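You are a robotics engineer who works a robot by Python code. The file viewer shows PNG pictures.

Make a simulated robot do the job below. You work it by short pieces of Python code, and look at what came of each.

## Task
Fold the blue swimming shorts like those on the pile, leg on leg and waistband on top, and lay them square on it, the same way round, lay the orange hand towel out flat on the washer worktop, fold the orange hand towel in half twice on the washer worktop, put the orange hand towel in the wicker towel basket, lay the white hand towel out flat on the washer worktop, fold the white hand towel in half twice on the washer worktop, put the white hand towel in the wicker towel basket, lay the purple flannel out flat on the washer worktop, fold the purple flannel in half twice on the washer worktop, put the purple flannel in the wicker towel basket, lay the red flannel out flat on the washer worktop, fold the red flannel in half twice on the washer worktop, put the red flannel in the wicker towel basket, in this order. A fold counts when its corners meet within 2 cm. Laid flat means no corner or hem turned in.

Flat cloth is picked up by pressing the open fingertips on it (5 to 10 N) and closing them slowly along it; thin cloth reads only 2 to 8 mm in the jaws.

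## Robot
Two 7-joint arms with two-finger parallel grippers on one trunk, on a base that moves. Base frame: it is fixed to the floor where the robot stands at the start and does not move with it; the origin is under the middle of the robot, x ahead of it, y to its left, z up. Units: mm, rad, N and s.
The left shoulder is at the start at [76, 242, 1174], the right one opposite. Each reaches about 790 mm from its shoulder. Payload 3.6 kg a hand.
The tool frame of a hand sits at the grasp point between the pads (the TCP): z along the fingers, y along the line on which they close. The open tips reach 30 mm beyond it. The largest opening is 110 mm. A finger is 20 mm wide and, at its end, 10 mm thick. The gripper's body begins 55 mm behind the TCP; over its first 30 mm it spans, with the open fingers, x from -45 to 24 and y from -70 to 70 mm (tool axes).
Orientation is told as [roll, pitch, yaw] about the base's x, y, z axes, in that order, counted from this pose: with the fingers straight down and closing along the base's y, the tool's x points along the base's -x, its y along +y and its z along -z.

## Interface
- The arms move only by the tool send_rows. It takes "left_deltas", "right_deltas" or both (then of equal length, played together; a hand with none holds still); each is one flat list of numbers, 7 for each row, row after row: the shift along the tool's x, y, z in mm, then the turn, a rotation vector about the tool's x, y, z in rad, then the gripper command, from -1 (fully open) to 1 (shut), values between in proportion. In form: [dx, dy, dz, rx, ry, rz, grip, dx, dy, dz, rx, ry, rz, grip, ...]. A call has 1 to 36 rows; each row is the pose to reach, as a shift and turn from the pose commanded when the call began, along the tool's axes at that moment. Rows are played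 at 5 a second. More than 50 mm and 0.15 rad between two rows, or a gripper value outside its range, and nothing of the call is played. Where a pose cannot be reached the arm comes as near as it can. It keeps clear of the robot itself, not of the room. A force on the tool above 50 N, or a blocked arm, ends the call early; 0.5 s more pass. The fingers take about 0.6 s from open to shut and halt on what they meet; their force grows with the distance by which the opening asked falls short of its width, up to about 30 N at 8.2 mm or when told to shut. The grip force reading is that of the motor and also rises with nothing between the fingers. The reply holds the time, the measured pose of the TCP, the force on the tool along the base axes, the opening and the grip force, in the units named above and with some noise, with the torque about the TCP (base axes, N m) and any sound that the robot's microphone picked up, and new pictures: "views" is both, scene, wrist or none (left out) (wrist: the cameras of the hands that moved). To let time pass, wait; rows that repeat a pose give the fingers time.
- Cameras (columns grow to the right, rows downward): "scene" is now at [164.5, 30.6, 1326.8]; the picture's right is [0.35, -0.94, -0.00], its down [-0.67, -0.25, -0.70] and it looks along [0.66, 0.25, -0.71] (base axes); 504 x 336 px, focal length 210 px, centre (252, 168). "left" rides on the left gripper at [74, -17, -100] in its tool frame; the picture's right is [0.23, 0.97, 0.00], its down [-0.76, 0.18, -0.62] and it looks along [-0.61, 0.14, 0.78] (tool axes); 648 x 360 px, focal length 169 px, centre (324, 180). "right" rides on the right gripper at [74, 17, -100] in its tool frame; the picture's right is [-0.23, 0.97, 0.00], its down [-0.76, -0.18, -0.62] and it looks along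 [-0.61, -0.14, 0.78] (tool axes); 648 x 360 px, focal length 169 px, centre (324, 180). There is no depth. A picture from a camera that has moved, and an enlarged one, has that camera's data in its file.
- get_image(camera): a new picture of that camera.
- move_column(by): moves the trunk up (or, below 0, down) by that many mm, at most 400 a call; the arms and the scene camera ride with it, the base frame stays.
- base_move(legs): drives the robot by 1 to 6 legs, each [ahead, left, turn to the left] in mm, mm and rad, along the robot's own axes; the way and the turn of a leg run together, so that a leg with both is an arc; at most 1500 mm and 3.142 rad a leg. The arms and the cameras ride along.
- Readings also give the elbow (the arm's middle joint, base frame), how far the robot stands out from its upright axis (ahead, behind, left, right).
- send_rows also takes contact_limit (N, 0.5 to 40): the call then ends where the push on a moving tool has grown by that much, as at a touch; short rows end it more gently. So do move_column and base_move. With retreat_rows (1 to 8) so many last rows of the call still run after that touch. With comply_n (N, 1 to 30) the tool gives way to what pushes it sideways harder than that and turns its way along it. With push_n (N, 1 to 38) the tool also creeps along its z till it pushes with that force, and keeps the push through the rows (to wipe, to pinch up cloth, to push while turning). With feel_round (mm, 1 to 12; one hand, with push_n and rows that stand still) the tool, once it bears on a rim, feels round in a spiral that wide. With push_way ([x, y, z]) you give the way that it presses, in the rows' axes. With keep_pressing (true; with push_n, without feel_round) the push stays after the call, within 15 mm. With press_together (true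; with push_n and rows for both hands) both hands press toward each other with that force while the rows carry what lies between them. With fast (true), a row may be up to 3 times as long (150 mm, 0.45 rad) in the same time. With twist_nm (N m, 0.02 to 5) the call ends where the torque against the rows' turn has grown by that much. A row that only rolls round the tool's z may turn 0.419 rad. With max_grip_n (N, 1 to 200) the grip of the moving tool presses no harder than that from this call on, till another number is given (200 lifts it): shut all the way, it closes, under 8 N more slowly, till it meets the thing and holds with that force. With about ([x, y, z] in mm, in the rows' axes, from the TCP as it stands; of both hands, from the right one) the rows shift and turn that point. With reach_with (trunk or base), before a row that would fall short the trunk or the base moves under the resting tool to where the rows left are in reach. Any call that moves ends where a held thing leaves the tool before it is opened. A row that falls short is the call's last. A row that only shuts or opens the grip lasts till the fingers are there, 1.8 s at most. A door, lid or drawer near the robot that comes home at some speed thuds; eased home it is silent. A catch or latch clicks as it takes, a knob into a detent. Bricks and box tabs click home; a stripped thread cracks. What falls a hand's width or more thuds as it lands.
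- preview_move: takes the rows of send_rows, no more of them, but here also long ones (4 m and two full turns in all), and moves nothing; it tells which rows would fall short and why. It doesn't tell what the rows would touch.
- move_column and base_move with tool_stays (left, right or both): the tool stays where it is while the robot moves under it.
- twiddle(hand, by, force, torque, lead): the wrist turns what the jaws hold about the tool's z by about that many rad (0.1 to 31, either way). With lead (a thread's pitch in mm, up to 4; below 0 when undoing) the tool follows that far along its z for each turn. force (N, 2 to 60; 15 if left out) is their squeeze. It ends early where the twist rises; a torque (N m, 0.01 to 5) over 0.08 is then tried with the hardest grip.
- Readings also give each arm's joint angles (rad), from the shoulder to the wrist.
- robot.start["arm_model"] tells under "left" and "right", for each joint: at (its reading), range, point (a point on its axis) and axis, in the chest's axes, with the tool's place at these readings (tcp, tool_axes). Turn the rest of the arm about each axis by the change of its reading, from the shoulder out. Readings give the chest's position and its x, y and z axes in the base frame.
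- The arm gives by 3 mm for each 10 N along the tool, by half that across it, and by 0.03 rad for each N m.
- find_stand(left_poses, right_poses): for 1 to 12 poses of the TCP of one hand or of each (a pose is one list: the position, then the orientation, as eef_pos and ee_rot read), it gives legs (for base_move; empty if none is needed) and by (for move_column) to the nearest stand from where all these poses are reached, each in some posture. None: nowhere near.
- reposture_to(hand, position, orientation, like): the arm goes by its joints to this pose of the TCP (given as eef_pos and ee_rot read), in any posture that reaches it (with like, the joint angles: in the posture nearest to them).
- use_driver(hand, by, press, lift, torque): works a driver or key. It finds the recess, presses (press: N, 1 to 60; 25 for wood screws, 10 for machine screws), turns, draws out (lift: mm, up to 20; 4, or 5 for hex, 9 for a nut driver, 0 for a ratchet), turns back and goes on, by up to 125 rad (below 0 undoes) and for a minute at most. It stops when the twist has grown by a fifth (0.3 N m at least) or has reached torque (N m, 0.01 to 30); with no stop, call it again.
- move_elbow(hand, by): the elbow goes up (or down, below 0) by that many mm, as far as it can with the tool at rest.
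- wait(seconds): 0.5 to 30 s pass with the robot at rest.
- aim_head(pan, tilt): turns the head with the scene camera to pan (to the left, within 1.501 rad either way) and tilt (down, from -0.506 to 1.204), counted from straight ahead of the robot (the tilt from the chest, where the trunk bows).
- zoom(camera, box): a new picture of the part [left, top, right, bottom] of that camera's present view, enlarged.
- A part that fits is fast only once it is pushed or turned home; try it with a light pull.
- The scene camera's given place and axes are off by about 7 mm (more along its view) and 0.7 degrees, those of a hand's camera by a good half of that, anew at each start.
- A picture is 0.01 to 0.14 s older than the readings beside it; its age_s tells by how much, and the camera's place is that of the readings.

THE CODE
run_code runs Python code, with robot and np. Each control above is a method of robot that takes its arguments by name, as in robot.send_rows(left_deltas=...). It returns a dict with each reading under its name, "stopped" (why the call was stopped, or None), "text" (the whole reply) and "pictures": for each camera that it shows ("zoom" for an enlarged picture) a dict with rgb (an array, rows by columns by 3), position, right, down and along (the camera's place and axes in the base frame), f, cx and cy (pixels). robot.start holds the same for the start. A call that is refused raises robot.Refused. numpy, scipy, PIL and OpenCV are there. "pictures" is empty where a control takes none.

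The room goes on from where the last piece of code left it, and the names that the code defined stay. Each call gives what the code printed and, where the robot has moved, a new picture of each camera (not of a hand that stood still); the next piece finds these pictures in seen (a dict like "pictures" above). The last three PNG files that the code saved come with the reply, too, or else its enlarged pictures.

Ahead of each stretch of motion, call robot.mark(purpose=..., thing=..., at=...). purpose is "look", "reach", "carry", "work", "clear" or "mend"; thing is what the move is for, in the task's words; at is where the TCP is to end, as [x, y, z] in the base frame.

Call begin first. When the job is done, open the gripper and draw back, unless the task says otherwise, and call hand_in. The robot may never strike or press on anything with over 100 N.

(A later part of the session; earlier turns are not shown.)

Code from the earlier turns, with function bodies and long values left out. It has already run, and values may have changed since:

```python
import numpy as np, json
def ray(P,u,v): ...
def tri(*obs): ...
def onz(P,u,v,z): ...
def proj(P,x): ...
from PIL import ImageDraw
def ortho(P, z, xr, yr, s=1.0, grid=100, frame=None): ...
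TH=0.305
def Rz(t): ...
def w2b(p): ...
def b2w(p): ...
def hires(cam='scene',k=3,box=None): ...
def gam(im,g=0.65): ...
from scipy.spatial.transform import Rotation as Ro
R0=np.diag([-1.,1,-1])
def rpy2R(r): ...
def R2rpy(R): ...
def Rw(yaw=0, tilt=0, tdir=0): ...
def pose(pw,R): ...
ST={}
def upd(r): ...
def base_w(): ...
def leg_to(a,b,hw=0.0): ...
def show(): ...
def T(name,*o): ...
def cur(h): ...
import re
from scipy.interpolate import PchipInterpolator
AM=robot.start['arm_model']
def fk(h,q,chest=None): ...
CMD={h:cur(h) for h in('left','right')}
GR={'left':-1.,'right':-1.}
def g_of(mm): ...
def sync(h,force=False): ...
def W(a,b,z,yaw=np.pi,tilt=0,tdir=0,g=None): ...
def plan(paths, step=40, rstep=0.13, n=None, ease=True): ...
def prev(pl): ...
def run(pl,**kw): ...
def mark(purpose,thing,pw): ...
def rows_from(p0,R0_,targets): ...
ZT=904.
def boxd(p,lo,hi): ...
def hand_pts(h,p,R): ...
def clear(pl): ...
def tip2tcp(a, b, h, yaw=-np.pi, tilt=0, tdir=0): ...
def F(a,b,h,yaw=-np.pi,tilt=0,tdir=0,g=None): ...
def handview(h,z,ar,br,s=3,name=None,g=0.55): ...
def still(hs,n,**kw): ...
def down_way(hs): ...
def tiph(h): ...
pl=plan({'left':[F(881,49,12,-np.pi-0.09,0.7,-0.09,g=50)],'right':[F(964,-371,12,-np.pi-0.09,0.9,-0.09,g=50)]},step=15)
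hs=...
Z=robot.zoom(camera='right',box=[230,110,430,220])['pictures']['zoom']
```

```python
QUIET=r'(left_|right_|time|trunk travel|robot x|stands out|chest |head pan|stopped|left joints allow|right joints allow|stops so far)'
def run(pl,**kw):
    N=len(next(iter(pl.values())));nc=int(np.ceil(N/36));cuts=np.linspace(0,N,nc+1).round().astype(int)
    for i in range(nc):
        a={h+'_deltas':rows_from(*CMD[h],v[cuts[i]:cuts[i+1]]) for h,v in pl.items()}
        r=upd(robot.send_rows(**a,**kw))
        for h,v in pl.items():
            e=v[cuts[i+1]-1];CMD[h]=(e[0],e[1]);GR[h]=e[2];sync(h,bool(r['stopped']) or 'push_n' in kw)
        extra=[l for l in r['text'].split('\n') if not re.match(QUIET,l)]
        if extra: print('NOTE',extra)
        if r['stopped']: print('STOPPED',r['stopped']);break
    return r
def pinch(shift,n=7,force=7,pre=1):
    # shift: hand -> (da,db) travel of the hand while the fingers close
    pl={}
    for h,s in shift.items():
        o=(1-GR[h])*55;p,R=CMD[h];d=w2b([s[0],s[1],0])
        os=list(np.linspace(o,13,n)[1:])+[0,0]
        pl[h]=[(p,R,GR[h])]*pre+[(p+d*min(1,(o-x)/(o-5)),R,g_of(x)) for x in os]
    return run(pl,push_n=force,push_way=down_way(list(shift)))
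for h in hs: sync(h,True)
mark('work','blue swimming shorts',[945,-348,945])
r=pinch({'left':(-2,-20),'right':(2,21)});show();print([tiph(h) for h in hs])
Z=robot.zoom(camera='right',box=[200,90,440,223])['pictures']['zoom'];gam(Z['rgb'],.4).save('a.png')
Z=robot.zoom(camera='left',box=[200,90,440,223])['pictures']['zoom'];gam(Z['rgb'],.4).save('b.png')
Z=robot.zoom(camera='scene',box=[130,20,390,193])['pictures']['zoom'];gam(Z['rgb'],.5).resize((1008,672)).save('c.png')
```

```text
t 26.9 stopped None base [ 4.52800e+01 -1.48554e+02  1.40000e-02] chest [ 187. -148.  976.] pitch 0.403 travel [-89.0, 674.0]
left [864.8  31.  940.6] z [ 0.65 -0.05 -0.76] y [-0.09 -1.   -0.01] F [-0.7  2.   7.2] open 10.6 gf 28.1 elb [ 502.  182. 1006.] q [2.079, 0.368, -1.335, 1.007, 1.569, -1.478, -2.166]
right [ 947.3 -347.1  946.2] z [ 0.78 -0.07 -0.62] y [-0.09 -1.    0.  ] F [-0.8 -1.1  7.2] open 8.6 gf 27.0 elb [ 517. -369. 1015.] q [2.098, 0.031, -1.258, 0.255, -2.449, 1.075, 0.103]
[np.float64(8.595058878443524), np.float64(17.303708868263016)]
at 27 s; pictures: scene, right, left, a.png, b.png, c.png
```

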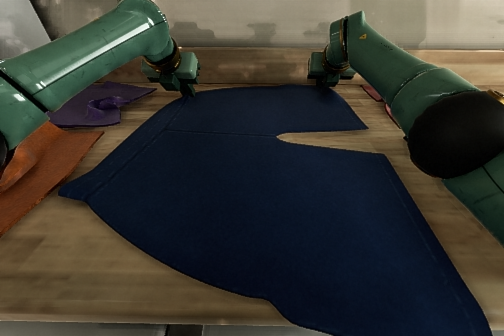

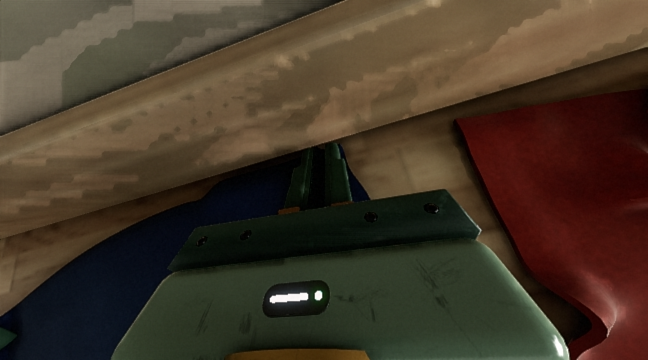

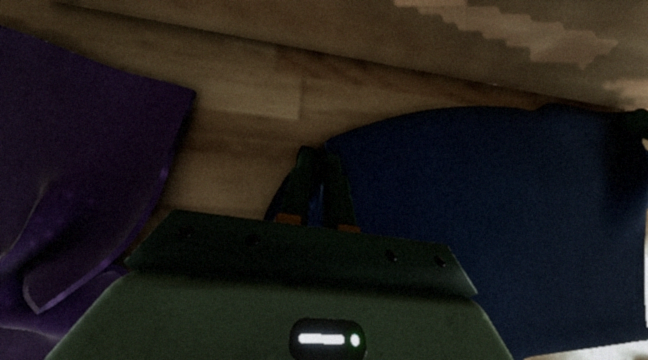

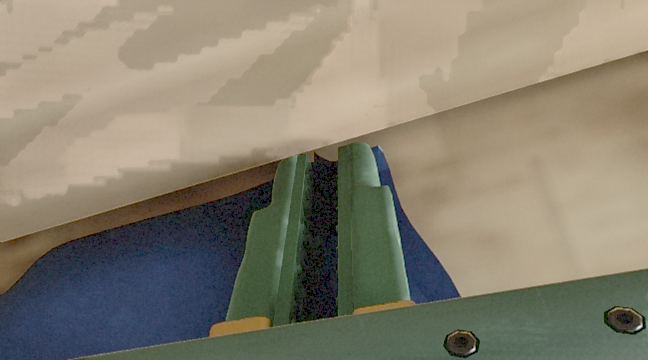

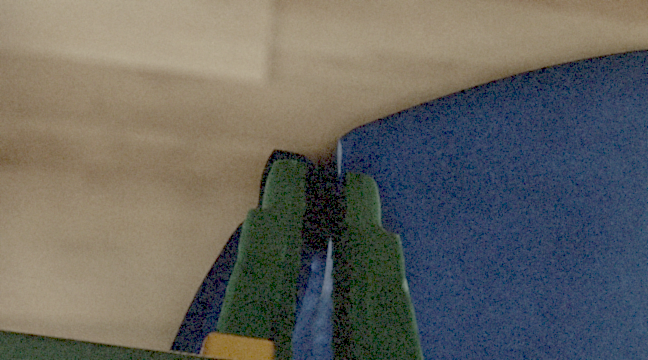

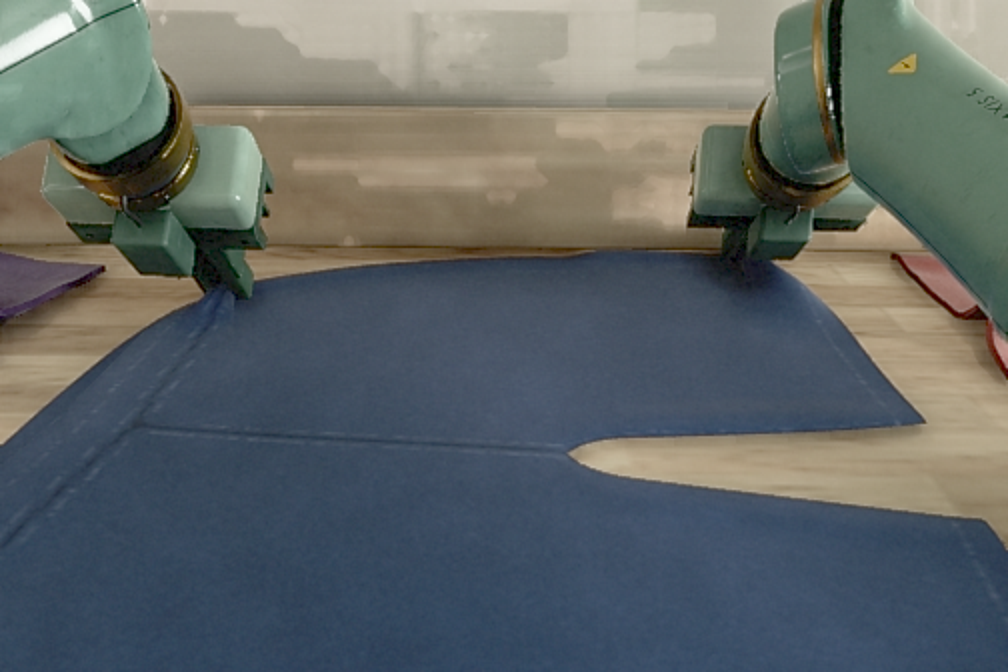

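```python
ZT=908.
axp=np.array([700,40.]);nrm=np.array([0.996,-0.088])
def tipw(h,tilt):
    p=b2w(cur(h)[0]);f=30*np.sin(tilt)-8*np.cos(tilt);return p[:2]+f*np.array([np.cos(-.09),np.sin(-.09)])
G0={'left':tipw('left',.7),'right':tipw('right',.9)};RAD={h:(G0[h]-axp)@nrm for h in hs};FOOT={h:G0[h]-RAD[h]*nrm for h in hs}
print(G0,RAD,FOOT)
def arcp(h,th,H,tilt,dz):
    p=FOOT[h]+nrm*RAD[h]*np.cos(th);return F(p[0],p[1],H*np.sin(th)+dz,-np.pi-0.09,tilt,-0.09)
ths=np.radians([15,35,60,90])
pl=plan({'left':[arcp('left',t,145,.7,4) for t in ths],'right':[arcp('right',t,205,.9,10) for t in ths]},step=30)
if prev(pl) and clear(pl):
    mark('work','blue swimming shorts',b2w(pl['right'][-1][0]));run(pl);show()
```

```text
{'left': array([877.98672776,  29.84171239]), 'right': array([ 965.74524095, -348.74990333])} {'left': np.float64(178.1687101544023), 'right': np.float64(298.8922514830245)} {'left': array([700.53069244,  45.52055889]), 'right': array([ 668.04855848, -322.4473852 ])}
15 rows: every row is in reach
clearances {('right', 'wall'): 29, ('right', 'upstand'): 14, ('right', 'cupboard'): 35}
t 31.1 stopped None base [ 4.52800e+01 -1.48554e+02  1.20000e-02] chest [ 188. -148.  976.] pitch 0.405 travel [-89.0, 674.0]
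left [ 688.2   47.5 1082.4] z [ 0.64 -0.07 -0.77] y [-0.09 -1.    0.01] F [ 0.  -0.2 -0.5] open 10.4 gf 27.6 elb [ 431.  273. 1088.] q [2.429, 0.693, -1.332, 1.66, 2.087, -1.974, -1.625]
right [ 653.1 -321.2 1145. ] z [ 0.78 -0.07 -0.63] y [-0.09 -1.   -0.  ] F [ 0.1 -0.1 -0.4] open 8.2 gf 26.6 elb [ 415. -552. 1137.] q [2.644, 0.644, -1.419, 1.759, -2.482, 2.082, 0.454]
at 31 s; pictures: scene, right, left
```

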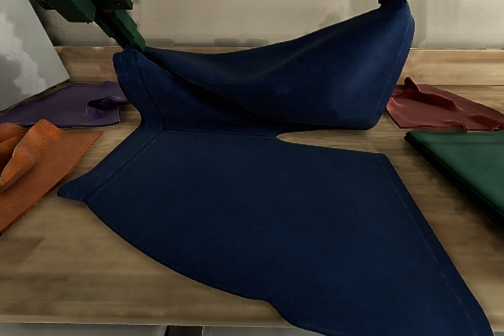

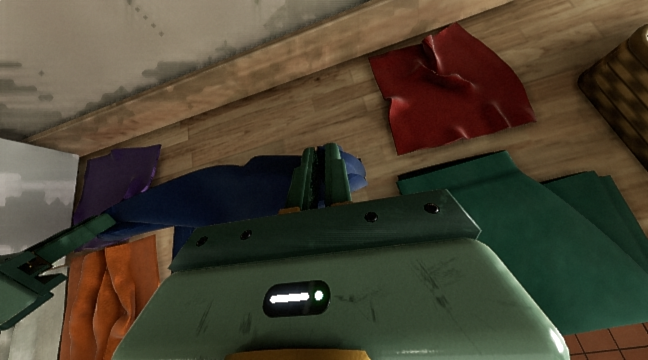

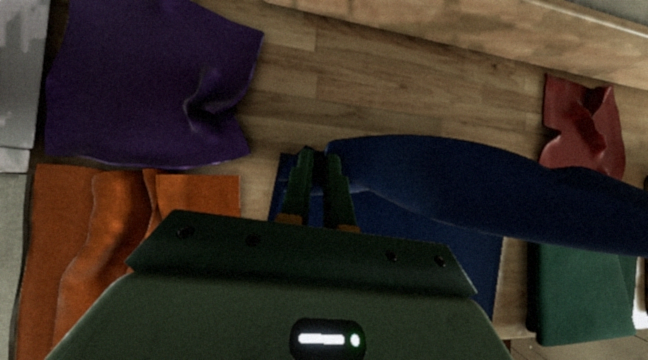

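```python
Z=robot.zoom(camera='scene',box=[90,0,430,150])['pictures']['zoom'];gam(Z['rgb'],.5).resize((1360,600)).save('a.png')
Z=robot.zoom(camera='right',box=[60,100,420,300])['pictures']['zoom'];gam(Z['rgb'],.45).resize((1296,720)).save('b.png')
Z=robot.zoom(camera='left',box=[250,90,648,311])['pictures']['zoom'];gam(Z['rgb'],.45).resize((1296,720)).save('c.png')
```

```text
at 33 s; pictures: a.png, b.png, c.png
```

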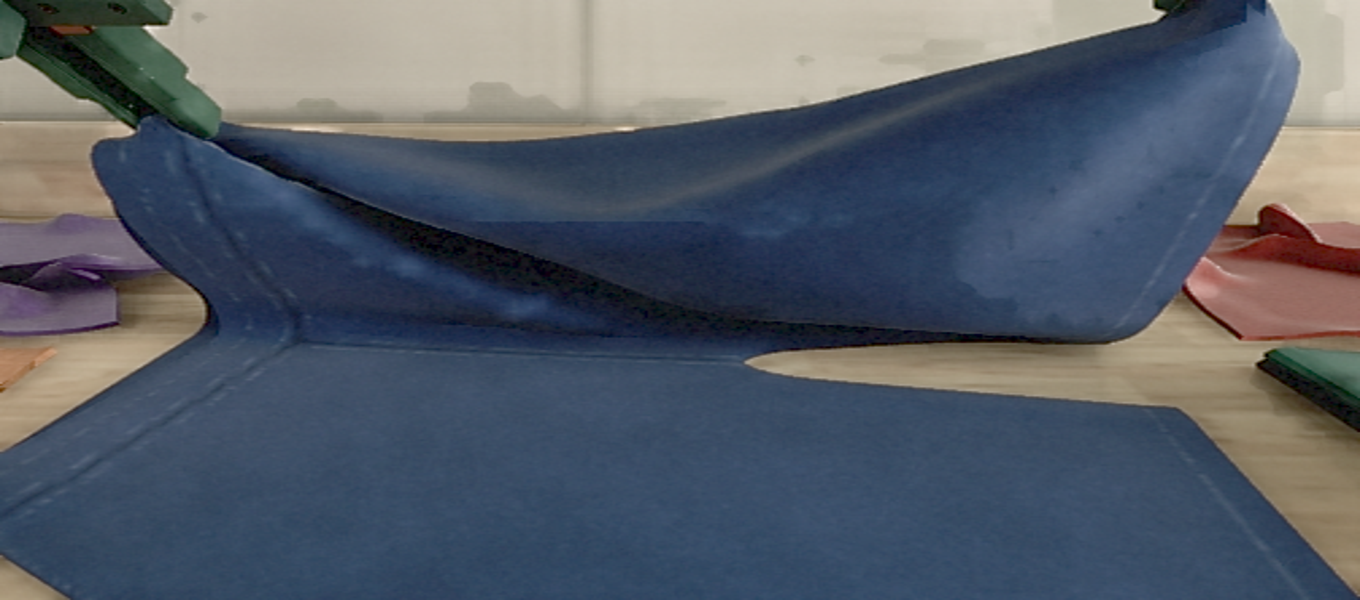

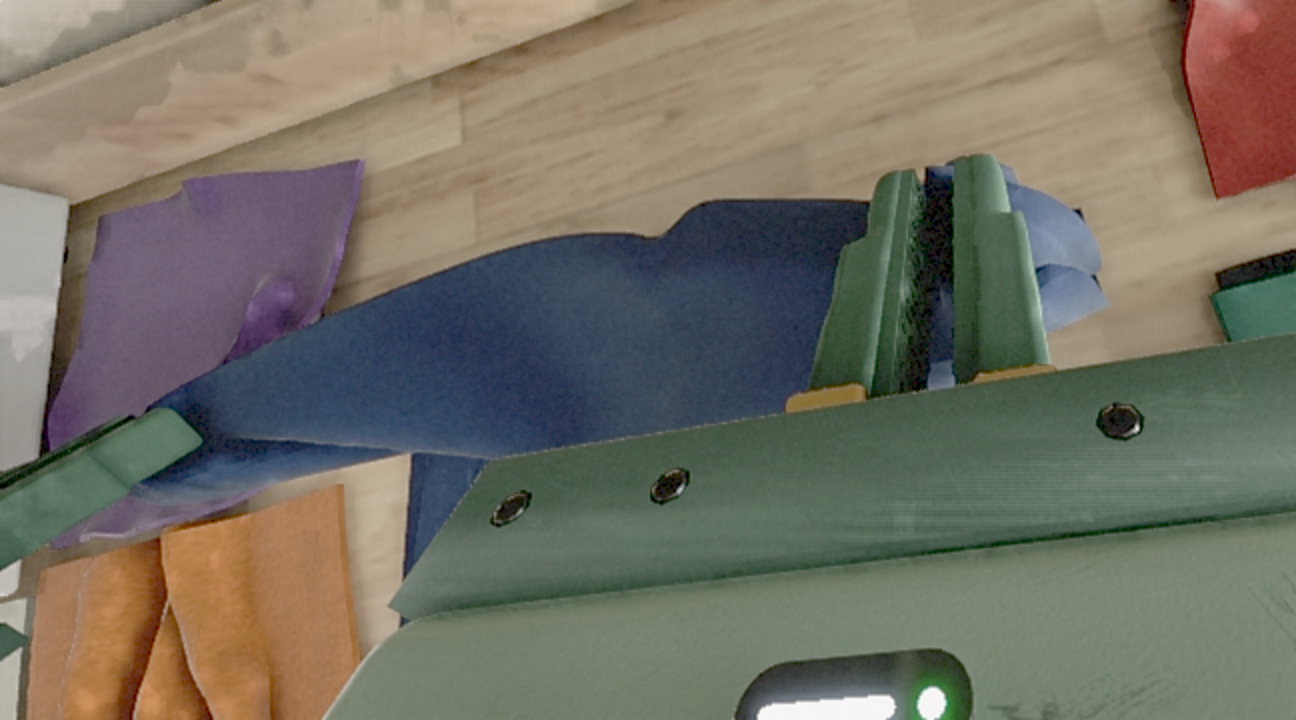

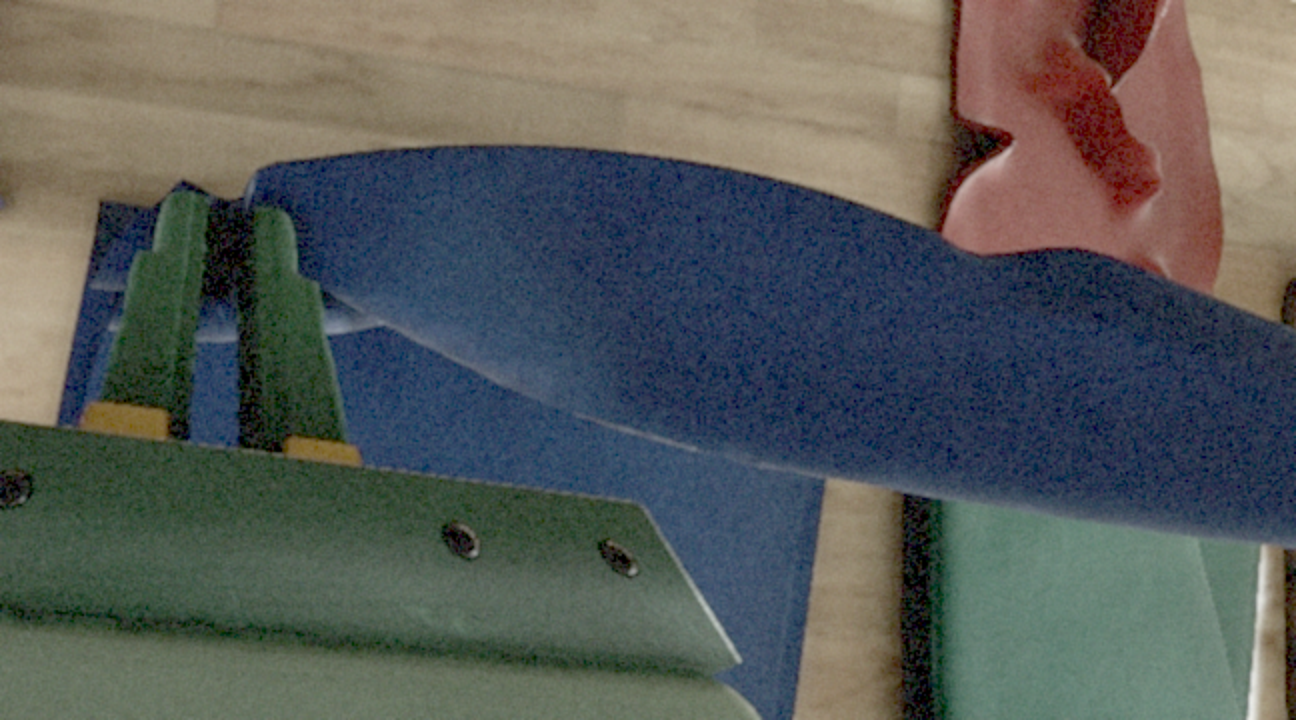

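```python
r=upd(robot.move_column(by=200,tool_stays='both'));show()
for h in hs: sync(h,True)
def P6(w): return pose(w['p'],Rw(w['yaw'],w['tilt'],w['tdir']))
for tl in (0.7,0.9,1.1,1.3):
    L=[arcp('left',np.radians(t),165,tl,25) for t in (120,150,170)];Rr=[arcp('right',np.radians(t),260,tl,25) for t in (120,150,170)]
    print(tl,robot.find_stand(left_poses=[P6(w) for w in L],right_poses=[P6(w) for w in Rr])['text'].replace('\n',' '))
    prev(plan({'left':L,'right':Rr}))
```

```text
t 36.4 stopped None base [ 4.52800e+01 -1.48554e+02  1.20000e-02] chest [ 104. -149. 1175.] pitch 0.159 travel [-289.0, 474.0]
left [ 688.6   46.9 1080.7] z [ 0.63 -0.07 -0.77] y [-0.09 -1.    0.01] F [-0.  -0.4 -0.5] open 10.4 gf 27.9 elb [ 376.  274. 1188.] q [1.778, 0.698, -1.466, 1.646, 1.52, -1.478, -1.806]
right [ 653.  -321.1 1144. ] z [ 0.77 -0.07 -0.63] y [-0.09 -1.   -0.01] F [-0.1  0.3 -0.6] open 8.2 gf 26.2 elb [ 377. -566. 1229.] q [1.948, 0.696, -1.546, 1.887, -2.738, 1.71, 0.801]
0.7 legs: [] by: 200.0
12 rows: right hand would fall short: row 7, 8, 9, 10, 11, 12 (row 7: joint 4 at its end (1 is at the shoulder); short by 5.0 mm and 0.0 rad; the last pose is in reach with the trunk moved by 150.0 mm; with reach_with the robot looks for a place from which the rows are in reach)
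0.9 legs: [] by: 200.0
12 rows: right hand would fall short: row 6, 7, 8, 9, 10, 11, 12 (row 6: joint 4 at its end (1 is at the shoulder); short by 5.0 mm and 0.0 rad; the last pose is in reach with the trunk moved by 200.0 mm; with reach_with the robot looks for a place from which the rows are in reach)
1.1 legs: [] by: 200.0
12 rows: left hand would fall short: row 9, 10, 11, 12 (row 9: joint 4 at its end (1 is at the shoulder); short by 12.0 mm and 0.0 rad; the last pose is in reach with the trunk moved by 50.0 mm; with reach_with the robot looks for a place from which the rows are in reach)
right hand would fall short: row 5, 6, 7, 8, 9, 10, 11, 12 (row 5: joint 4 at its end (1 is at the shoulder); short by 8.0 mm and 0.017 rad; the last pose is in reach with the trunk moved by 200.0 mm; with reach_with the robot looks for a place from which the rows are in reach)
1.3 legs: [] by: 200.0
13 rows: left hand would fall short: row 9, 10, 11, 12 (row 9: joint 4 at its end (1 is at the shoulder); short by 14.0 mm and 0.0 rad; another posture of the arm reaches the last pose; with reach_with the robot looks for a place from which the rows are in reach)
right hand would fall short: row 5, 6, 7, 8, 9, 10, 11, 12, 13 (row 5: joint 4, 5 at its end (1 is at the shoulder); short by 9.0 mm and 0.017 rad; the last pose is in reach with the trunk moved by 200.0 mm; with reach_with the robot looks for a place from which the rows are in reach)
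at 38 s; pictures: scene
```

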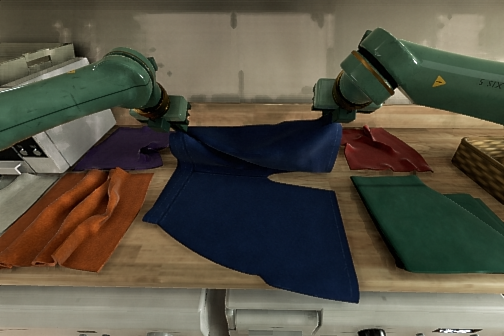

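```python
r=upd(robot.move_column(by=200,tool_stays='both'));show()
for h in hs: sync(h,True)
L=[arcp('left',np.radians(t),H,tl,dz) for t,H,tl,dz in ((110,160,.95,8),(130,160,1.15,12),(148,155,1.25,15))]
Rr=[arcp('right',np.radians(t),H,tl,dz) for t,H,tl,dz in ((110,250,1.1,10),(130,265,1.25,12),(148,255,1.3,15))]
pl=plan({'left':L,'right':Rr},step=28)
if prev(pl) and clear(pl):
    mark('work','blue swimming shorts',b2w(pl['right'][-1][0]));run(pl);show()
    r=upd(robot.aim_head(pan=0,tilt=0.95))
    H4=hires(k=2);gam(H4['rgb'],.55).save('a.png');print(b2w(H4['position']))
```

```text
t 41.2 stopped None base [ 4.52800e+01 -1.48554e+02  1.20000e-02] chest [  58. -149. 1374.] pitch 0.033 travel [-489.0, 274.0]
left [ 687.9   47.2 1081.5] z [ 0.64 -0.07 -0.77] y [-0.1  -1.    0.01] F [-0.1 -0.4 -0.5] open 10.4 gf 27.4 elb [ 345.  233. 1298.] q [1.332, 0.55, -1.6, 1.299, 1.103, -0.986, -1.943]
right [ 652.  -321.1 1144.5] z [ 0.77 -0.07 -0.63] y [-0.09 -1.   -0.  ] F [-0.   0.3 -0.9] open 8.2 gf 25.9 elb [ 362. -525. 1394.] q [1.728, 0.531, -2.1, 1.67, -2.854, 1.168, 1.431]
13 rows: right hand would fall short: row 2, 3, 4, 5, 6, 7, 8, 9, 10, 11, 12, 13 (row 2: joint 3, 5 at its end (1 is at the shoulder); short by 7.0 mm and 0.017 rad; another posture of the arm reaches the last pose; with reach_with the robot looks for a place from which the rows are in reach)
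at 41 s; pictures: scene
```

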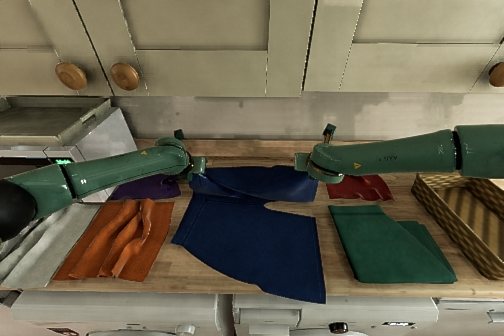

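```python
I0=(np.zeros(3),np.eye(3))
ZC={}
for h in hs:
    P,R,pts,axs=fk(h,np.zeros(7),I0);ZC[h]=(P,R,pts,axs)
    print(h,P.round(),R.round(2).tolist());print([p.round().tolist() for p in pts]);print([a.round(2).tolist() for a in axs])
```

```text
left [  20.  242. -790.] [[-1.0, 0.0, 0.0], [0.0, 1.0, 0.0], [-0.0, 0.0, -1.0]]
[[19.0, 174.0, 0.0], [19.0, 242.0, 0.0], [20.0, 242.0, -93.0], [49.0, 242.0, -312.0], [20.0, 242.0, -404.0], [20.0, 242.0, -600.0], [20.0, 242.0, -655.0]]
[[0.0, -1.0, -0.0], [1.0, 0.0, 0.0], [-0.0, -0.0, 1.0], [0.0, -1.0, -0.0], [-0.0, -0.0, 1.0], [-0.0, -0.87, 0.5], [-0.0, -0.0, 1.0]]
right [  20. -242. -790.] [[-1.0, 0.0, 0.0], [0.0, 1.0, -0.0], [-0.0, -0.0, -1.0]]
[[19.0, -174.0, 0.0], [19.0, -242.0, 0.0], [19.0, -242.0, -93.0], [49.0, -242.0, -312.0], [20.0, -242.0, -404.0], [20.0, -242.0, -600.0], [20.0, -242.0, -655.0]]
[[0.0, -1.0, -0.0], [-1.0, 0.0, -0.0], [0.0, 0.0, -1.0], [0.0, -1.0, -0.0], [0.0, -0.0, -1.0], [0.0, -0.87, -0.5], [0.0, -0.0, -1.0]]
at 41 s; pictures: none, as the robot has not moved
```

```python
def rot(a,t):
    a=np.asarray(a,float);K=np.array([[0,-a[2],a[1]],[a[2],0,-a[0]],[-a[1],a[0],0]]);return np.eye(3)+np.sin(t)*K+(1-np.cos(t))*K@K
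def pk1(w,p,q):
    p=p-w*(w@p);q=q-w*(w@q);return np.arctan2(w@np.cross(p,q),p@q)
def dec3(R,a,b,c):
    q=R@c;ab=a@b;al=(ab*(b@c)-a@q)/(ab*ab-1);be=(ab*(a@q)-b@c)/(ab*ab-1);x=np.cross(a,b)
    g2=(1-al*al-be*be-2*al*be*ab)/(x@x)
    if g2<0: return []
    out=[]
    for s in(1,-1):
        z=al*a+be*b+s*np.sqrt(g2)*x;t2=pk1(b,c,z);t1=pk1(a,z,q);M=rot(b,-t2)@rot(a,-t1)@R
        e=np.cross(c,b);out.append((t1,t2,pk1(c,e,M@e)))
    return out
AX={'left':np.array([[0,-1,0],[1,0,0],[0,0,1],[0,-1,0],[0,0,1],[0,-.866,.5],[0,0,1.]]),'right':np.array([[0,-1,0],[-1,0,0],[0,0,-1],[0,-1,0],[0,0,-1],[0,-.866,-.5],[0,0,-1.]])}
LIM=np.array(AM['left']['range']);E0=np.array([29.5,0,-312.]);W0=np.array([0,0,-600.])
q4s=np.linspace(0.2,2.7,500);d4=np.array([np.linalg.norm(E0+rot([0,-1,0],t)@(W0-E0)) for t in q4s])
CH={-200:(142,977,.403),-100:(95,1077,.266),0:(58,1176,.158),200:(13,1374,.033)}
def chest_at(col,a=45.3,b=-148.5,hw=0.012):
    ks=sorted(CH);v=[PchipInterpolator(ks,[CH[k][i] for k in ks])(col) for i in range(3)]
    Rb=Rz(TH+hw);return w2b([a,b,0])+Rb@np.array([v[0],0,v[1]]),Rb@rot([0,1,0],v[2])
def chest_now(): return np.array(ST['chest position']),np.array(ST['chest axes']).T
def iks(h,p,R,chest=None,n=36):
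    cp,cR=chest or chest_now();S=np.array([19.5,241.7 if h=='left' else -241.7,0]);A=AX[h]
    Rt=cR.T@R;w=cR.T@(p-cp)-190*Rt[:,2]-S;d=np.linalg.norm(w)
    if d>d4[0] or d<d4[-1]: return []
    q4=np.interp(-d,-d4,q4s);R4=rot(A[3],q4);v=E0+R4@(W0-E0);u=w/d;v/=np.linalg.norm(v)
    e0=E0-v*(v@E0);e0/=np.linalg.norm(e0);B0=np.array([v,e0,np.cross(v,e0)]).T
    out=np.array([0,1 if h=='left' else -1,0.]);o=out-u*(u@out);o/=np.linalg.norm(o);up=np.cross(u,o)*(1 if h=='left' else -1)
    res=[]
    for ps in np.linspace(-np.pi,np.pi,n,endpoint=False):
        e=o*np.cos(ps)+up*np.sin(ps);Rs=np.array([u,e,np.cross(u,e)]).T@B0.T
        for s3 in dec3(Rs,*A[:3]):
            for w3 in dec3((Rs@R4).T@Rt@R0.T,*A[4:]):
                q=np.r_[s3,q4,w3];m=np.minimum(q-LIM[:,0],LIM[:,1]-q)
                if m.min()>0: res.append((ps,q,m.min(),b2w(cR@(S+Rs@E0)+cp)))
    return res
def feas(h,w,chest=None):
    r=iks(h,w2b(w['p']),w['R'] if 'R' in w else Rw(w['yaw'],w['tilt'],w['tdir']),chest);s=''
    for sg in(1,-1):
        x=[e for e in r if np.sign(e[1][5])==sg and e[1][1]<1.57]
        if x:
            b=max(x,key=lambda e:e[2]);s+=' | q6%+d sw %s best %d m%.2f q%s'%(sg,''.join('#' if any(abs(e[0]-np.radians(k))<.01 for e in x) else '.' for k in range(-120,121,10)),np.degrees(b[0]),b[2],b[1].round(1).tolist())
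        else: s+=' | q6%+d none'%sg
    return s
for h in hs:
    r=iks(h,*cur(h),n=180);b=min(r,key=lambda e:np.abs(e[1]-ST[h+'_joint angles']).sum());print(h,np.degrees(b[0]),b[1].round(2),ST[h+'_joint angles'],b[3].round())
for tl in (.5,.9,1.3):
  for t in (90,110,130,150,170):
    print(tl,t,feas('right',arcp('right',np.radians(t),250,tl,20)))
```

```text
left 2.0000000000000027 [ 1.34  0.55 -1.61  1.3   1.11 -0.98 -1.94] [1.332, 0.55, -1.6, 1.299, 1.103, -0.986, -1.943] [ 346.  233. 1299.]
right 26.00000000000001 [ 1.72  0.53 -2.1   1.67 -2.86  1.17  1.43] [1.728, 0.531, -2.1, 1.67, -2.854, 1.168, 1.431] [ 362. -525. 1393.]
0.5 90  | q6+1 sw .######...########....... best 20 m0.60 q[1.8, 0.5, -2.0, 1.4, -2.1, 1.3, 0.8] | q6-1 sw .#################....... best 0 m0.92 q[1.6, 0.5, -1.6, 1.4, 1.6, -1.5, -1.6]
0.5 110  | q6+1 sw ..######...#######....... best 20 m0.54 q[1.9, 0.6, -2.0, 1.9, -2.3, 1.4, 1.1] | q6-1 sw ..################....... best -29 m0.62 q[1.1, 0.6, -1.0, 1.9, 1.5, -2.2, -1.3]
0.5 130  | q6+1 sw ..#....###..######....... best 29 m0.29 q[2.0, 0.6, -2.2, 2.2, -2.5, 1.4, 1.5] | q6-1 sw ..#....###########....... best -29 m0.29 q[0.9, 0.6, -0.9, 2.2, 1.6, -2.4, -1.0]
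0.5 150  | q6+1 sw ..#########.....##....... best -90 m0.14 q[-0.0, -0.2, -0.3, 2.4, 1.9, 2.4, -0.7] | q6-1 sw ..################....... best -90 m0.14 q[-0.0, -0.2, -0.3, 2.4, 0.5, -2.4, -2.1]
0.5 170  | q6+1 sw ..###########............ best -90 m0.22 q[-0.3, -0.2, -0.3, 2.3, 2.2, 1.8, -0.4] | q6-1 sw ..################....... best -90 m0.22 q[-0.3, -0.2, -0.3, 2.3, 0.2, -1.8, -2.4]
0.9 90  | q6+1 sw .########.....####....... best -80 m0.40 q[0.7, 0.0, -0.3, 1.7, 2.4, 1.8, -0.3] | q6-1 sw .#################....... best -40 m0.78 q[0.9, 0.4, -0.8, 1.7, 0.8, -1.8, -1.7]
0.9 110  | q6+1 sw ..#########......#....... best -80 m0.37 q[0.4, 0.0, -0.3, 2.1, 2.2, 2.0, -0.4] | q6-1 sw ..################....... best -80 m0.37 q[0.4, 0.0, -0.3, 2.1, 0.5, -2.0, -2.1]
0.9 130  | q6+1 sw ..#############.......... best -90 m0.12 q[0.0, -0.2, -0.3, 2.4, 2.1, 1.9, -0.4] | q6-1 sw ..#################...... best -90 m0.12 q[0.0, -0.2, -0.3, 2.4, 0.2, -1.9, -2.4]
0.9 150  | q6+1 sw ..#################...... best -100 m0.08 q[-0.4, -0.3, -0.3, 2.4, 2.3, 1.3, -0.3] | q6-1 sw ..#################...... best -100 m0.08 q[-0.4, -0.3, -0.3, 2.4, -0.1, -1.3, -2.7]
0.9 170  | q6+1 sw ..#################...... best -80 m0.25 q[-0.5, -0.0, -0.4, 2.3, 2.2, 1.1, 0.2] | q6-1 sw ..#################...... best -80 m0.25 q[-0.5, -0.0, -0.4, 2.3, -0.3, -1.1, -2.4]
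1.3 90  | q6+1 sw .###############......... best -70 m0.41 q[0.5, 0.1, -0.4, 1.8, 2.5, 1.2, 0.2] | q6-1 sw .#################....... best -49 m0.67 q[0.6, 0.4, -0.6, 1.8, 0.1, -1.3, -1.9]
1.3 110  | q6+1 sw ..################....... best -80 m0.32 q[0.1, -0.0, -0.3, 2.2, 2.3, 1.3, 0.0] | q6-1 sw ..################....... best -80 m0.32 q[0.1, -0.0, -0.3, 2.2, -0.1, -1.3, -2.4]
1.3 130  | q6+1 sw ..#################...... best -90 m0.16 q[-0.3, -0.2, -0.3, 2.4, 2.3, 0.9, 0.0] | q6-1 sw ..#################...... best -90 m0.16 q[-0.3, -0.2, -0.3, 2.4, -0.4, -0.9, -2.6]
1.3 150  | q6+1 sw ..##############......... best -90 m0.22 q[-0.6, -0.2, -0.3, 2.3, 2.2, 0.5, 0.4] | q6-1 sw ..##############......... best -90 m0.22 q[-0.6, -0.2, -0.3, 2.3, -0.7, -0.5, -2.5]
1.3 170  | q6+1 sw ..###############........ best -70 m0.47 q[-0.6, 0.1, -0.5, 2.0, 1.5, 0.6, 1.2] | q6-1 sw ..###############........ best -70 m0.47 q[-0.6, 0.1, -0.5, 2.0, -1.3, -0.6, -1.6]
at 41 s; pictures: none, as the robot has not moved
```

```python
def upm(w,ch):
    r=[e for e in iks('right',w2b(w['p']),Rw(w['yaw'],w['tilt'],w['tdir']),ch,n=48) if e[1][5]>0 and e[1][4]<-0.5 and e[1][1]<1.57 and e[0]>-0.6]
    return max([e[2] for e in r]+[0])
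for col in (200,100,0):
  for back in (0,100,200):
    ch=chest_at(col,45.3-back);s=''
    for dy in (0,0.4):
      for tl in (.5,.7,.9,1.1):
        ms=[]
        for t in (110,130,150,170):
            w=arcp('right',np.radians(t),250,tl,20);w['yaw']+=dy;w['tdir']+=dy;ms.append(upm(w,ch))
        s+=' dy%.1f t%.1f:%.2f'%(dy,tl,min(ms))
    print(col,back,s)
```

```text
200 0  dy0.0 t0.5:0.00 dy0.0 t0.7:0.00 dy0.0 t0.9:0.00 dy0.0 t1.1:0.00 dy0.4 t0.5:0.00 dy0.4 t0.7:0.00 dy0.4 t0.9:0.00 dy0.4 t1.1:0.00
200 100  dy0.0 t0.5:0.05 dy0.0 t0.7:0.00 dy0.0 t0.9:0.00 dy0.0 t1.1:0.00 dy0.4 t0.5:0.00 dy0.4 t0.7:0.00 dy0.4 t0.9:0.00 dy0.4 t1.1:0.00
200 200  dy0.0 t0.5:0.29 dy0.0 t0.7:0.00 dy0.0 t0.9:0.00 dy0.0 t1.1:0.00 dy0.4 t0.5:0.37 dy0.4 t0.7:0.00 dy0.4 t0.9:0.00 dy0.4 t1.1:0.00
100 0  dy0.0 t0.5:0.00 dy0.0 t0.7:0.00 dy0.0 t0.9:0.00 dy0.0 t1.1:0.00 dy0.4 t0.5:0.00 dy0.4 t0.7:0.00 dy0.4 t0.9:0.00 dy0.4 t1.1:0.00
100 100  dy0.0 t0.5:0.21 dy0.0 t0.7:0.00 dy0.0 t0.9:0.00 dy0.0 t1.1:0.00 dy0.4 t0.5:0.19 dy0.4 t0.7:0.00 dy0.4 t0.9:0.00 dy0.4 t1.1:0.00
100 200  dy0.0 t0.5:0.40 dy0.0 t0.7:0.11 dy0.0 t0.9:0.00 dy0.0 t1.1:0.00 dy0.4 t0.5:0.46 dy0.4 t0.7:0.07 dy0.4 t0.9:0.00 dy0.4 t1.1:0.00
0 0  dy0.0 t0.5:0.00 dy0.0 t0.7:0.00 dy0.0 t0.9:0.00 dy0.0 t1.1:0.00 dy0.4 t0.5:0.00 dy0.4 t0.7:0.00 dy0.4 t0.9:0.00 dy0.4 t1.1:0.00
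0 100  dy0.0 t0.5:0.11 dy0.0 t0.7:0.00 dy0.0 t0.9:0.00 dy0.0 t1.1:0.00 dy0.4 t0.5:0.08 dy0.4 t0.7:0.00 dy0.4 t0.9:0.00 dy0.4 t1.1:0.00
0 200  dy0.0 t0.5:0.48 dy0.0 t0.7:0.27 dy0.0 t0.9:0.02 dy0.0 t1.1:0.00 dy0.4 t0.5:0.46 dy0.4 t0.7:0.31 dy0.4 t0.9:0.00 dy0.4 t1.1:0.00
at 41 s; pictures: none, as the robot has not moved
```

```python
from scipy.optimize import least_squares
q0=np.array(ST['right_joint angles']);P0,Rr0,_,_=fk('right',q0);tip0=P0+25*Rr0[:,2]
def dev(qa,qb,h='right',ref=None):
    o=[]
    for s in np.linspace(0,1,21):
        P,R,pts,_=fk(h,qa+(qb-qa)*s);o.append(np.r_[b2w(P+25*R[:,2]-tip0),Ro.from_matrix(Rr0.T@R).magnitude()])
    return np.array(o)
def res(x):
    q=np.r_[x[:4],x[4],0.0,x[5]];P,R,_,_=fk('right',q)
    return np.r_[(P+25*R[:,2]-tip0)/2,Ro.from_matrix(Rr0.T@R).as_rotvec()*3,(x[4]+2.2)*1,(x[2]+1.2)*.5]
s=least_squares(res,[1.5,.5,-1.5,1.5,-2.2,1.0]);x=s.x;qA=np.r_[x[:5],0.0,x[5]]
P,R,pts,_=fk('right',qA);print(qA.round(2),b2w(P).round(),b2w(R[:,2]).round(2),b2w(R[:,1]).round(2),b2w(pts[3]).round())
d=dev(q0,qA);print('A',np.abs(d).max(0).round(2))
# end posture on the good branch: first waypoint of the landing arc
for t,tl in((90,1.1),(100,1.2),(110,1.2)):
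    w=arcp('right',np.radians(t),215,tl,10)
    for e in iks('right',w2b(w['p']),Rw(w['yaw'],w['tilt'],w['tdir']),n=18):
        if e[1][5]<0 and e[1][1]<1.57 and abs(e[0])<.8:
            qC=e[1];qB=qA.copy();qB[4]=qC[4];qB[6]=qA[6]-(qC[4]-qA[4])
            print(t,tl,round(np.degrees(e[0])),qC.round(2),'direct from A',np.abs(dev(qA,qC)).max(0).round(1),'via B',np.abs(dev(qB,qC)).max(0).round(1),'from q0',np.abs(dev(q0,qC)).max(0).round(1))
```

```text
[ 2.18 -0.33 -3.25  1.53 -2.2   0.    2.62] [ 656. -321. 1149.] [ 0.61 -0.08 -0.79] [-0.11 -0.99  0.02] [ 343. -290. 1511.]
A [33.15 62.42 70.29  0.27]
90 1.1 -40 [ 0.72  0.45 -0.8   1.76  0.36 -1.47 -1.76] direct from A [264.9 409.  137.1   1.5] via B [186.2 353.1 135.7   0.9] from q0 [129.3 275.4 193.    1.4]
90 1.1 -20 [ 0.97  0.59 -1.15  1.76  0.47 -1.47 -1.46] direct from A [207.3 349.1 116.2   1.3] via B [131.9 262.6 128.1   0.6] from q0 [116.5 241.4 153.1   1.3]
90 1.1 0 [ 1.28  0.65 -1.57  1.76  0.57 -1.44 -1.18] direct from A [153.  282.8  99.5   1.2] via B [ 83.1 169.6 110.9   0.4] from q0 [109.1 213.9 119.2   1.2]
90 1.1 20 [ 1.59  0.59 -1.99  1.76  0.64 -1.36 -0.92] direct from A [108.4 219.3  79.    1. ] via B [44.7 89.7 83.7  0.3] from q0 [107.9 196.7  86.6   1.1]
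90 1.1 40 [ 1.84  0.45 -2.34  1.76  0.69 -1.26 -0.65] direct from A [ 77.8 168.6  60.8   0.8] via B [20.4 34.8 53.5  0.2] from q0 [114.9 188.7  50.7   1. ]
100 1.2 -40 [ 0.55  0.48 -0.79  1.97  0.17 -1.5  -1.69] direct from A [322.5 409.  144.3   1.6] via B [244.1 368.  155.3   1. ] from q0 [169.7 284.6 177.    1.4]
100 1.2 -20 [ 0.82  0.64 -1.14  1.97  0.29 -1.58 -1.35] direct from A [260.6 352.2 133.3   1.5] via B [179.3 276.4 147.6   0.7] from q0 [152.8 250.7 142.4   1.3]
100 1.2 0 [ 1.17  0.7  -1.57  1.97  0.42 -1.63 -1.03] direct from A [200.9 288.5 115.3   1.3] via B [121.3 176.5 130.7   0.5] from q0 [142.6 224.4 113.5   1.2]
100 1.2 20 [ 1.52  0.64 -2.    1.97  0.54 -1.63 -0.72] direct from A [151.1 228.1  93.7   1.1] via B [ 77.8  88.1 102.2   0.3] from q0 [140.1 210.7  86.3   1.2]
100 1.2 40 [ 1.79  0.48 -2.35  1.97  0.63 -1.59 -0.43] direct from A [117.3 182.5  74.9   1. ] via B [56.7 27.8 69.5  0.3] from q0 [146.1 207.2  54.6   1.1]
110 1.2 -40 [ 0.41  0.5  -0.79  2.13  0.11 -1.58 -1.65] direct from A [364.5 405.5 155.5   1.7] via B [287.6 372.1 169.9   1. ] from q0 [202.5 290.8 168.7   1.5]
110 1.2 -20 [ 0.7   0.66 -1.14  2.13  0.25 -1.71 -1.3 ] direct from A [300.6 352.1 144.1   1.5] via B [218.7 280.3 163.2   0.8] from q0 [183.4 258.2 137.1   1.4]
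110 1.2 0 [ 1.08  0.73 -1.57  2.13  0.41 -1.8  -0.95] direct from A [237.8 291.1 125.7   1.4] via B [158.2 176.2 147.8   0.5] from q0 [171.4 233.3 110.7   1.3]
110 1.2 20 [ 1.45  0.66 -2.    2.13  0.56 -1.84 -0.61] direct from A [184.5 233.1 103.2   1.2] via B [116.1  82.6 120.7   0.3] from q0 [167.9 221.2  85.    1.2]
110 1.2 40 [ 1.74  0.5  -2.35  2.13  0.68 -1.82 -0.31] direct from A [148.5 190.6  84.6   1.1] via B [106.8  21.5  86.9   0.3] from q0 [174.  220.6  55.3   1.2]
at 41 s; pictures: none, as the robot has not moved
```

```python
def solve_fixed(q5,q6,q3,g):
    def res(x):
        q=np.r_[x[0],x[1],q3,x[2],q5,q6,x[3]];P,R,_,_=fk('right',q)
        return np.r_[(P+25*R[:,2]-tip0),Ro.from_matrix(Rr0.T@R).as_rotvec()*1]
    x=least_squares(res,g).x;return np.r_[x[0],x[1],q3,x[2],q5,q6,x[3]]
qA=solve_fixed(-2.5,0.06,-2.0,[1.6,.5,1.5,1.5])
qB=solve_fixed(0.3,-0.3,-2.0,[1.6,.5,1.5,-1.2])
for q in(qA,qB):
    P,R,pts,_=fk('right',q);print(q.round(2),b2w(P).round(),b2w(R[:,2]).round(2),b2w(R[:,1]).round(2),b2w(pts[3]).round())
print(np.abs(dev(q0,qA)).max(0).round(2),np.abs(dev(qA,qB)).max(0).round(2))
for qa,qb in((q0,qA),(qA,qB)):
    clear({'right':[fk('right',qa+(qb-qa)*s)[:2]+(1,) for s in np.linspace(0,1,15)]})
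print(dev(qA,qB).round(1)[::3])
```

```text
[ 1.57  0.82 -2.    1.54 -2.5   0.06  1.37] [ 654. -337. 1141.] [ 0.68  0.57 -0.46] [ 0.42 -0.82 -0.39] [ 313. -598. 1355.]
[ 1.58  0.81 -2.    1.63  0.3  -0.3  -1.26] [ 652. -334. 1142.] [ 0.75  0.46 -0.48] [ 0.34 -0.88 -0.32] [ 315. -596. 1356.]
[ 5.84  8.33 17.24  0.68] [ 9.3  25.92 28.47  0.79]
clearances {('right', 'cupboard'): 54}
clearances {('right', 'cupboard'): 57}
[[ 0.  -0.  -0.   0.7]
 [-7.4 13.6  5.7  0.7]
 [-9.3 22.9 15.3  0.8]
 [-6.2 25.9 24.3  0.8]
 [-0.5 22.5 28.5  0.8]
 [ 4.4 14.4 24.8  0.7]
 [ 4.4  5.  12.3  0.6]]
at 41 s; pictures: none, as the robot has not moved
```

```python
def repost(h,q):
    P,R,_,_=fk(h,q)
    r=upd(robot.reposture_to(hand=h,position=[float(x) for x in P],orientation=[float(x) for x in R2rpy(R)],like=[float(x) for x in q]));sync(h,True);return r
mark('work','blue swimming shorts',[652,-334,1142])
r=repost('right',qA);show()
if not r['stopped'] and np.abs(np.array(ST['right_joint angles'])-qA).max()<0.5:
    r=repost('right',qB);show()
    pl=plan({'left':L,'right':Rr},step=28);prev(pl);clear(pl)
```

```text
Traceback (most recent call last):
  File "code33", line 6, in <module>
    r=repost('right',qA);show()
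  File "code33", line 4, in repost
    r=upd(robot.reposture_to(hand=h,position=[float(x) for x in P],orientation=[float(x) for x in R2rpy(R)],like=[float(x) for x in q]));sync(h,True);return r
          ~~~~~~~~~~~~~~~~~~^^^^^^^^^^^^^^^^^^^^^^^^^^^^^^^^^^^^^^^^^^^^^^^^^^^^^^^^^^^^^^^^^^^^^^^^^^^^^^^^^^^^^^^^^^^^^^^^^^^^^^^^^^^
Refused: it found no way there; nothing moved
at 42 s; pictures: scene
```

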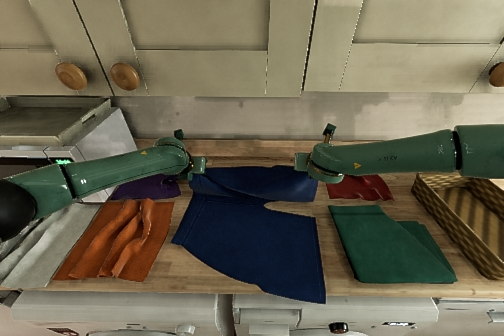

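```python
def qpose(q5,q6,q3,tip,g,Rref):
    def res(x):
        q=np.r_[x[0],x[1],q3,x[2],q5,q6,x[3]];P,R,_,_=fk('right',q)
        return np.r_[(P+25*R[:,2]-tip),Ro.from_matrix(Rref.T@R).as_rotvec()*1]
    x=least_squares(res,g).x;q=np.r_[x[0],x[1],q3,x[2],q5,q6,x[3]];P,R,_,_=fk('right',q)
    return dict(p=b2w(P),R=R,g=None,q=q),x
def flip_path(b,q3=-2.0):
    g=[1.6,.5,1.5,1.4];out=[]
    for q5,q6 in((-2.6,.6),(-2.5,0),(-2.5,-b),(-1.6,-b),(-.7,-b),(.2,-b-.15)):
        w,g=qpose(q5,q6,q3,tip0+w2b([-25,0,10]),g,Rr0);out.append(w)
    return out
for b in(.25,.4,.6):
    fp=flip_path(b)
    print(b,[(w['q'][4:].round(1).tolist(),b2w(w['R'][:,2]).round(2).tolist()) for w in fp])
    pl=plan({'right':fp+Rr},step=28);prev(pl);clear(pl)
```

```text
0.25 [([-2.6, 0.6, 1.3], [0.71, 0.34, -0.62]), ([-2.5, 0.0, 1.4], [0.65, 0.62, -0.43]), ([-2.5, -0.2, 1.5], [0.61, 0.72, -0.34]), ([-1.6, -0.2, 0.5], [0.7, 0.66, -0.28]), ([-0.7, -0.2, -0.4], [0.75, 0.58, -0.33]), ([0.2, -0.4, -1.1], [0.77, 0.46, -0.45])]
23 rows: right hand would fall short: row 12, 13, 14, 15, 16, 17, 18, 19, 20, 21, 22, 23 (row 12: joint 5 at its end (1 is at the shoulder); short by 7.0 mm and 0.07 rad; another posture of the arm reaches the last pose; with reach_with the robot looks for a place from which the rows are in reach)
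clearances {('right', 'cupboard'): 55}
0.4 [([-2.6, 0.6, 1.3], [0.71, 0.34, -0.62]), ([-2.5, 0.0, 1.4], [0.65, 0.62, -0.43]), ([-2.5, -0.4, 1.5], [0.57, 0.76, -0.3]), ([-1.6, -0.4, 0.5], [0.71, 0.68, -0.19]), ([-0.7, -0.4, -0.4], [0.79, 0.54, -0.27]), ([0.2, -0.6, -1.1], [0.8, 0.4, -0.44])]
25 rows: right hand would fall short: row 14, 15, 16, 17, 18, 19, 20, 21, 22, 23, 24, 25 (row 14: joint 5 at its end (1 is at the shoulder); short by 6.0 mm and 0.087 rad; another posture of the arm reaches the last pose; with reach_with the robot looks for a place from which the rows are in reach)
clearances {('right', 'cupboard'): 55}
0.6 [([-2.6, 0.6, 1.3], [0.71, 0.34, -0.62]), ([-2.5, 0.0, 1.4], [0.65, 0.62, -0.43]), ([-2.5, -0.6, 1.6], [0.51, 0.82, -0.24]), ([-1.6, -0.6, 0.5], [0.72, 0.69, -0.07]), ([-0.7, -0.6, -0.4], [0.85, 0.5, -0.18]), ([0.2, -0.8, -1.0], [0.85, 0.31, -0.42])]
27 rows: right hand would fall short: row 16, 17, 18, 19, 20, 21, 22, 23, 24, 25, 26, 27 (row 16: joint 5 at its end (1 is at the shoulder); short by 4.0 mm and 0.122 rad; another posture of the arm reaches the last pose; with reach_with the robot looks for a place from which the rows are in reach)
clearances {('right', 'cupboard'): 55}
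at 42 s; pictures: scene
```

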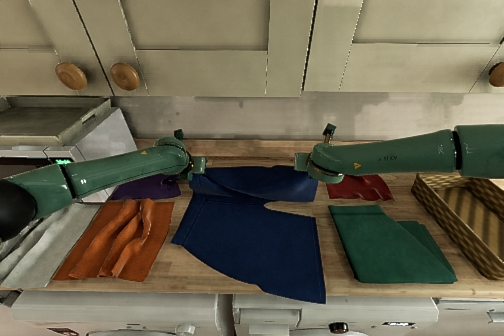

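```python
for back in(150,180,210):
    ch=chest_at(200,45.3-back)
    print(back,[[round(upm(arcp('right',np.radians(t),250,tl,15),ch),2) for t in(118,130,150,170,180)] for tl in(.4,.5,.6)])
    print('  left',feas('left',arcp('left',np.radians(118),160,1.2,10),ch)[90:])
pl=plan({'left':[arcp('left',np.radians(104),158,.95,6),arcp('left',np.radians(118),160,1.2,10)],'right':[arcp('right',np.radians(104),232,.68,10),arcp('right',np.radians(118),250,.55,12)]},step=28,rstep=.1)
prev(pl);clear(pl)
```

```text
150 [[np.float64(0.71), np.float64(0.62), np.float64(0.46), np.float64(0.3), np.float64(0.28)], [np.float64(0.63), np.float64(0.55), np.float64(0.36), np.float64(0.16), np.float64(0.11)], [np.float64(0.56), np.float64(0.41), np.float64(0.22), np.float64(0.02), 0]]
  left  q6-1 sw ###.##############....... best 0 m0.88 q[1.2, 0.5, -1.6, 1.1, 0.0, -0.6, -1.4]
180 [[np.float64(0.71), np.float64(0.68), np.float64(0.54), np.float64(0.4), np.float64(0.33)], [np.float64(0.7), np.float64(0.56), np.float64(0.41), np.float64(0.25), np.float64(0.18)], [np.float64(0.57), np.float64(0.48), np.float64(0.28), np.float64(0.08), np.float64(0.04)]]
  left -0.5, -1.4]
210 [[np.float64(0.58), np.float64(0.72), np.float64(0.56), np.float64(0.43), np.float64(0.44)], [np.float64(0.67), np.float64(0.61), np.float64(0.44), np.float64(0.3), np.float64(0.28)], [np.float64(0.65), np.float64(0.56), np.float64(0.33), np.float64(0.18), np.float64(0.11)]]
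  left , -0.2, -2.5]
7 rows: every row is in reach
clearances {('right', 'cupboard'): 54}
at 42 s; pictures: scene
```

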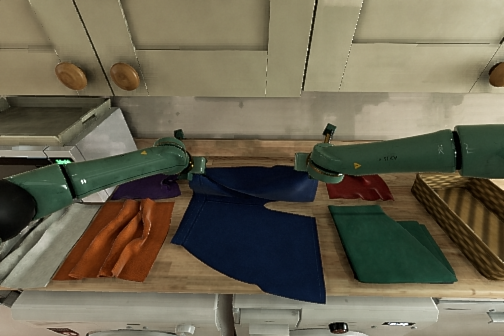

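```python
mark('work','blue swimming shorts',b2w(pl['right'][-1][0]));run(pl);show()
for a in(100,0,-100):
    r=robot.find_stand(left_poses=[pose([a,-40,z],Rw(-np.pi,1.5)) for z in(800,1400)],right_poses=[pose([a,-260,z],Rw(-np.pi,1.5)) for z in(800,1400)]);print(a,r['text'].replace('\n',' '))
H4=hires(k=2);gam(H4['rgb'][200:,200:800],.55).resize((1200,944)).save('a.png')
```

```text
t 44.2 stopped None base [ 4.52800e+01 -1.48554e+02  1.20000e-02] chest [  58. -149. 1376.] pitch 0.032 travel [-489.0, 274.0]
left [ 592.2   54.5 1078.4] z [ 0.93 -0.08 -0.36] y [-0.09 -1.    0.  ] F [ 0.2 -0.5 -0.7] open 10.4 gf 27.6 elb [ 263.  301. 1236.] q [0.958, 0.812, -1.501, 1.841, 0.031, -1.1, -1.216]
right [ 520.1 -309.  1169.9] z [ 0.52 -0.05 -0.85] y [-0.09 -1.    0.  ] F [-0.   0.3 -0.9] open 8.2 gf 26.3 elb [ 338. -554. 1442.] q [1.906, 0.639, -2.08, 2.075, -2.503, 1.398, 1.297]
100 legs: [[-300.0, 0.0, 0.0]] by: -200.0
0 legs: [[-450.0, 0.0, 0.0]] by: -200.0
-100 legs: [[-525.0, 0.0, 0.0]] by: -200.0
at 45 s; pictures: scene, right, left, a.png
```

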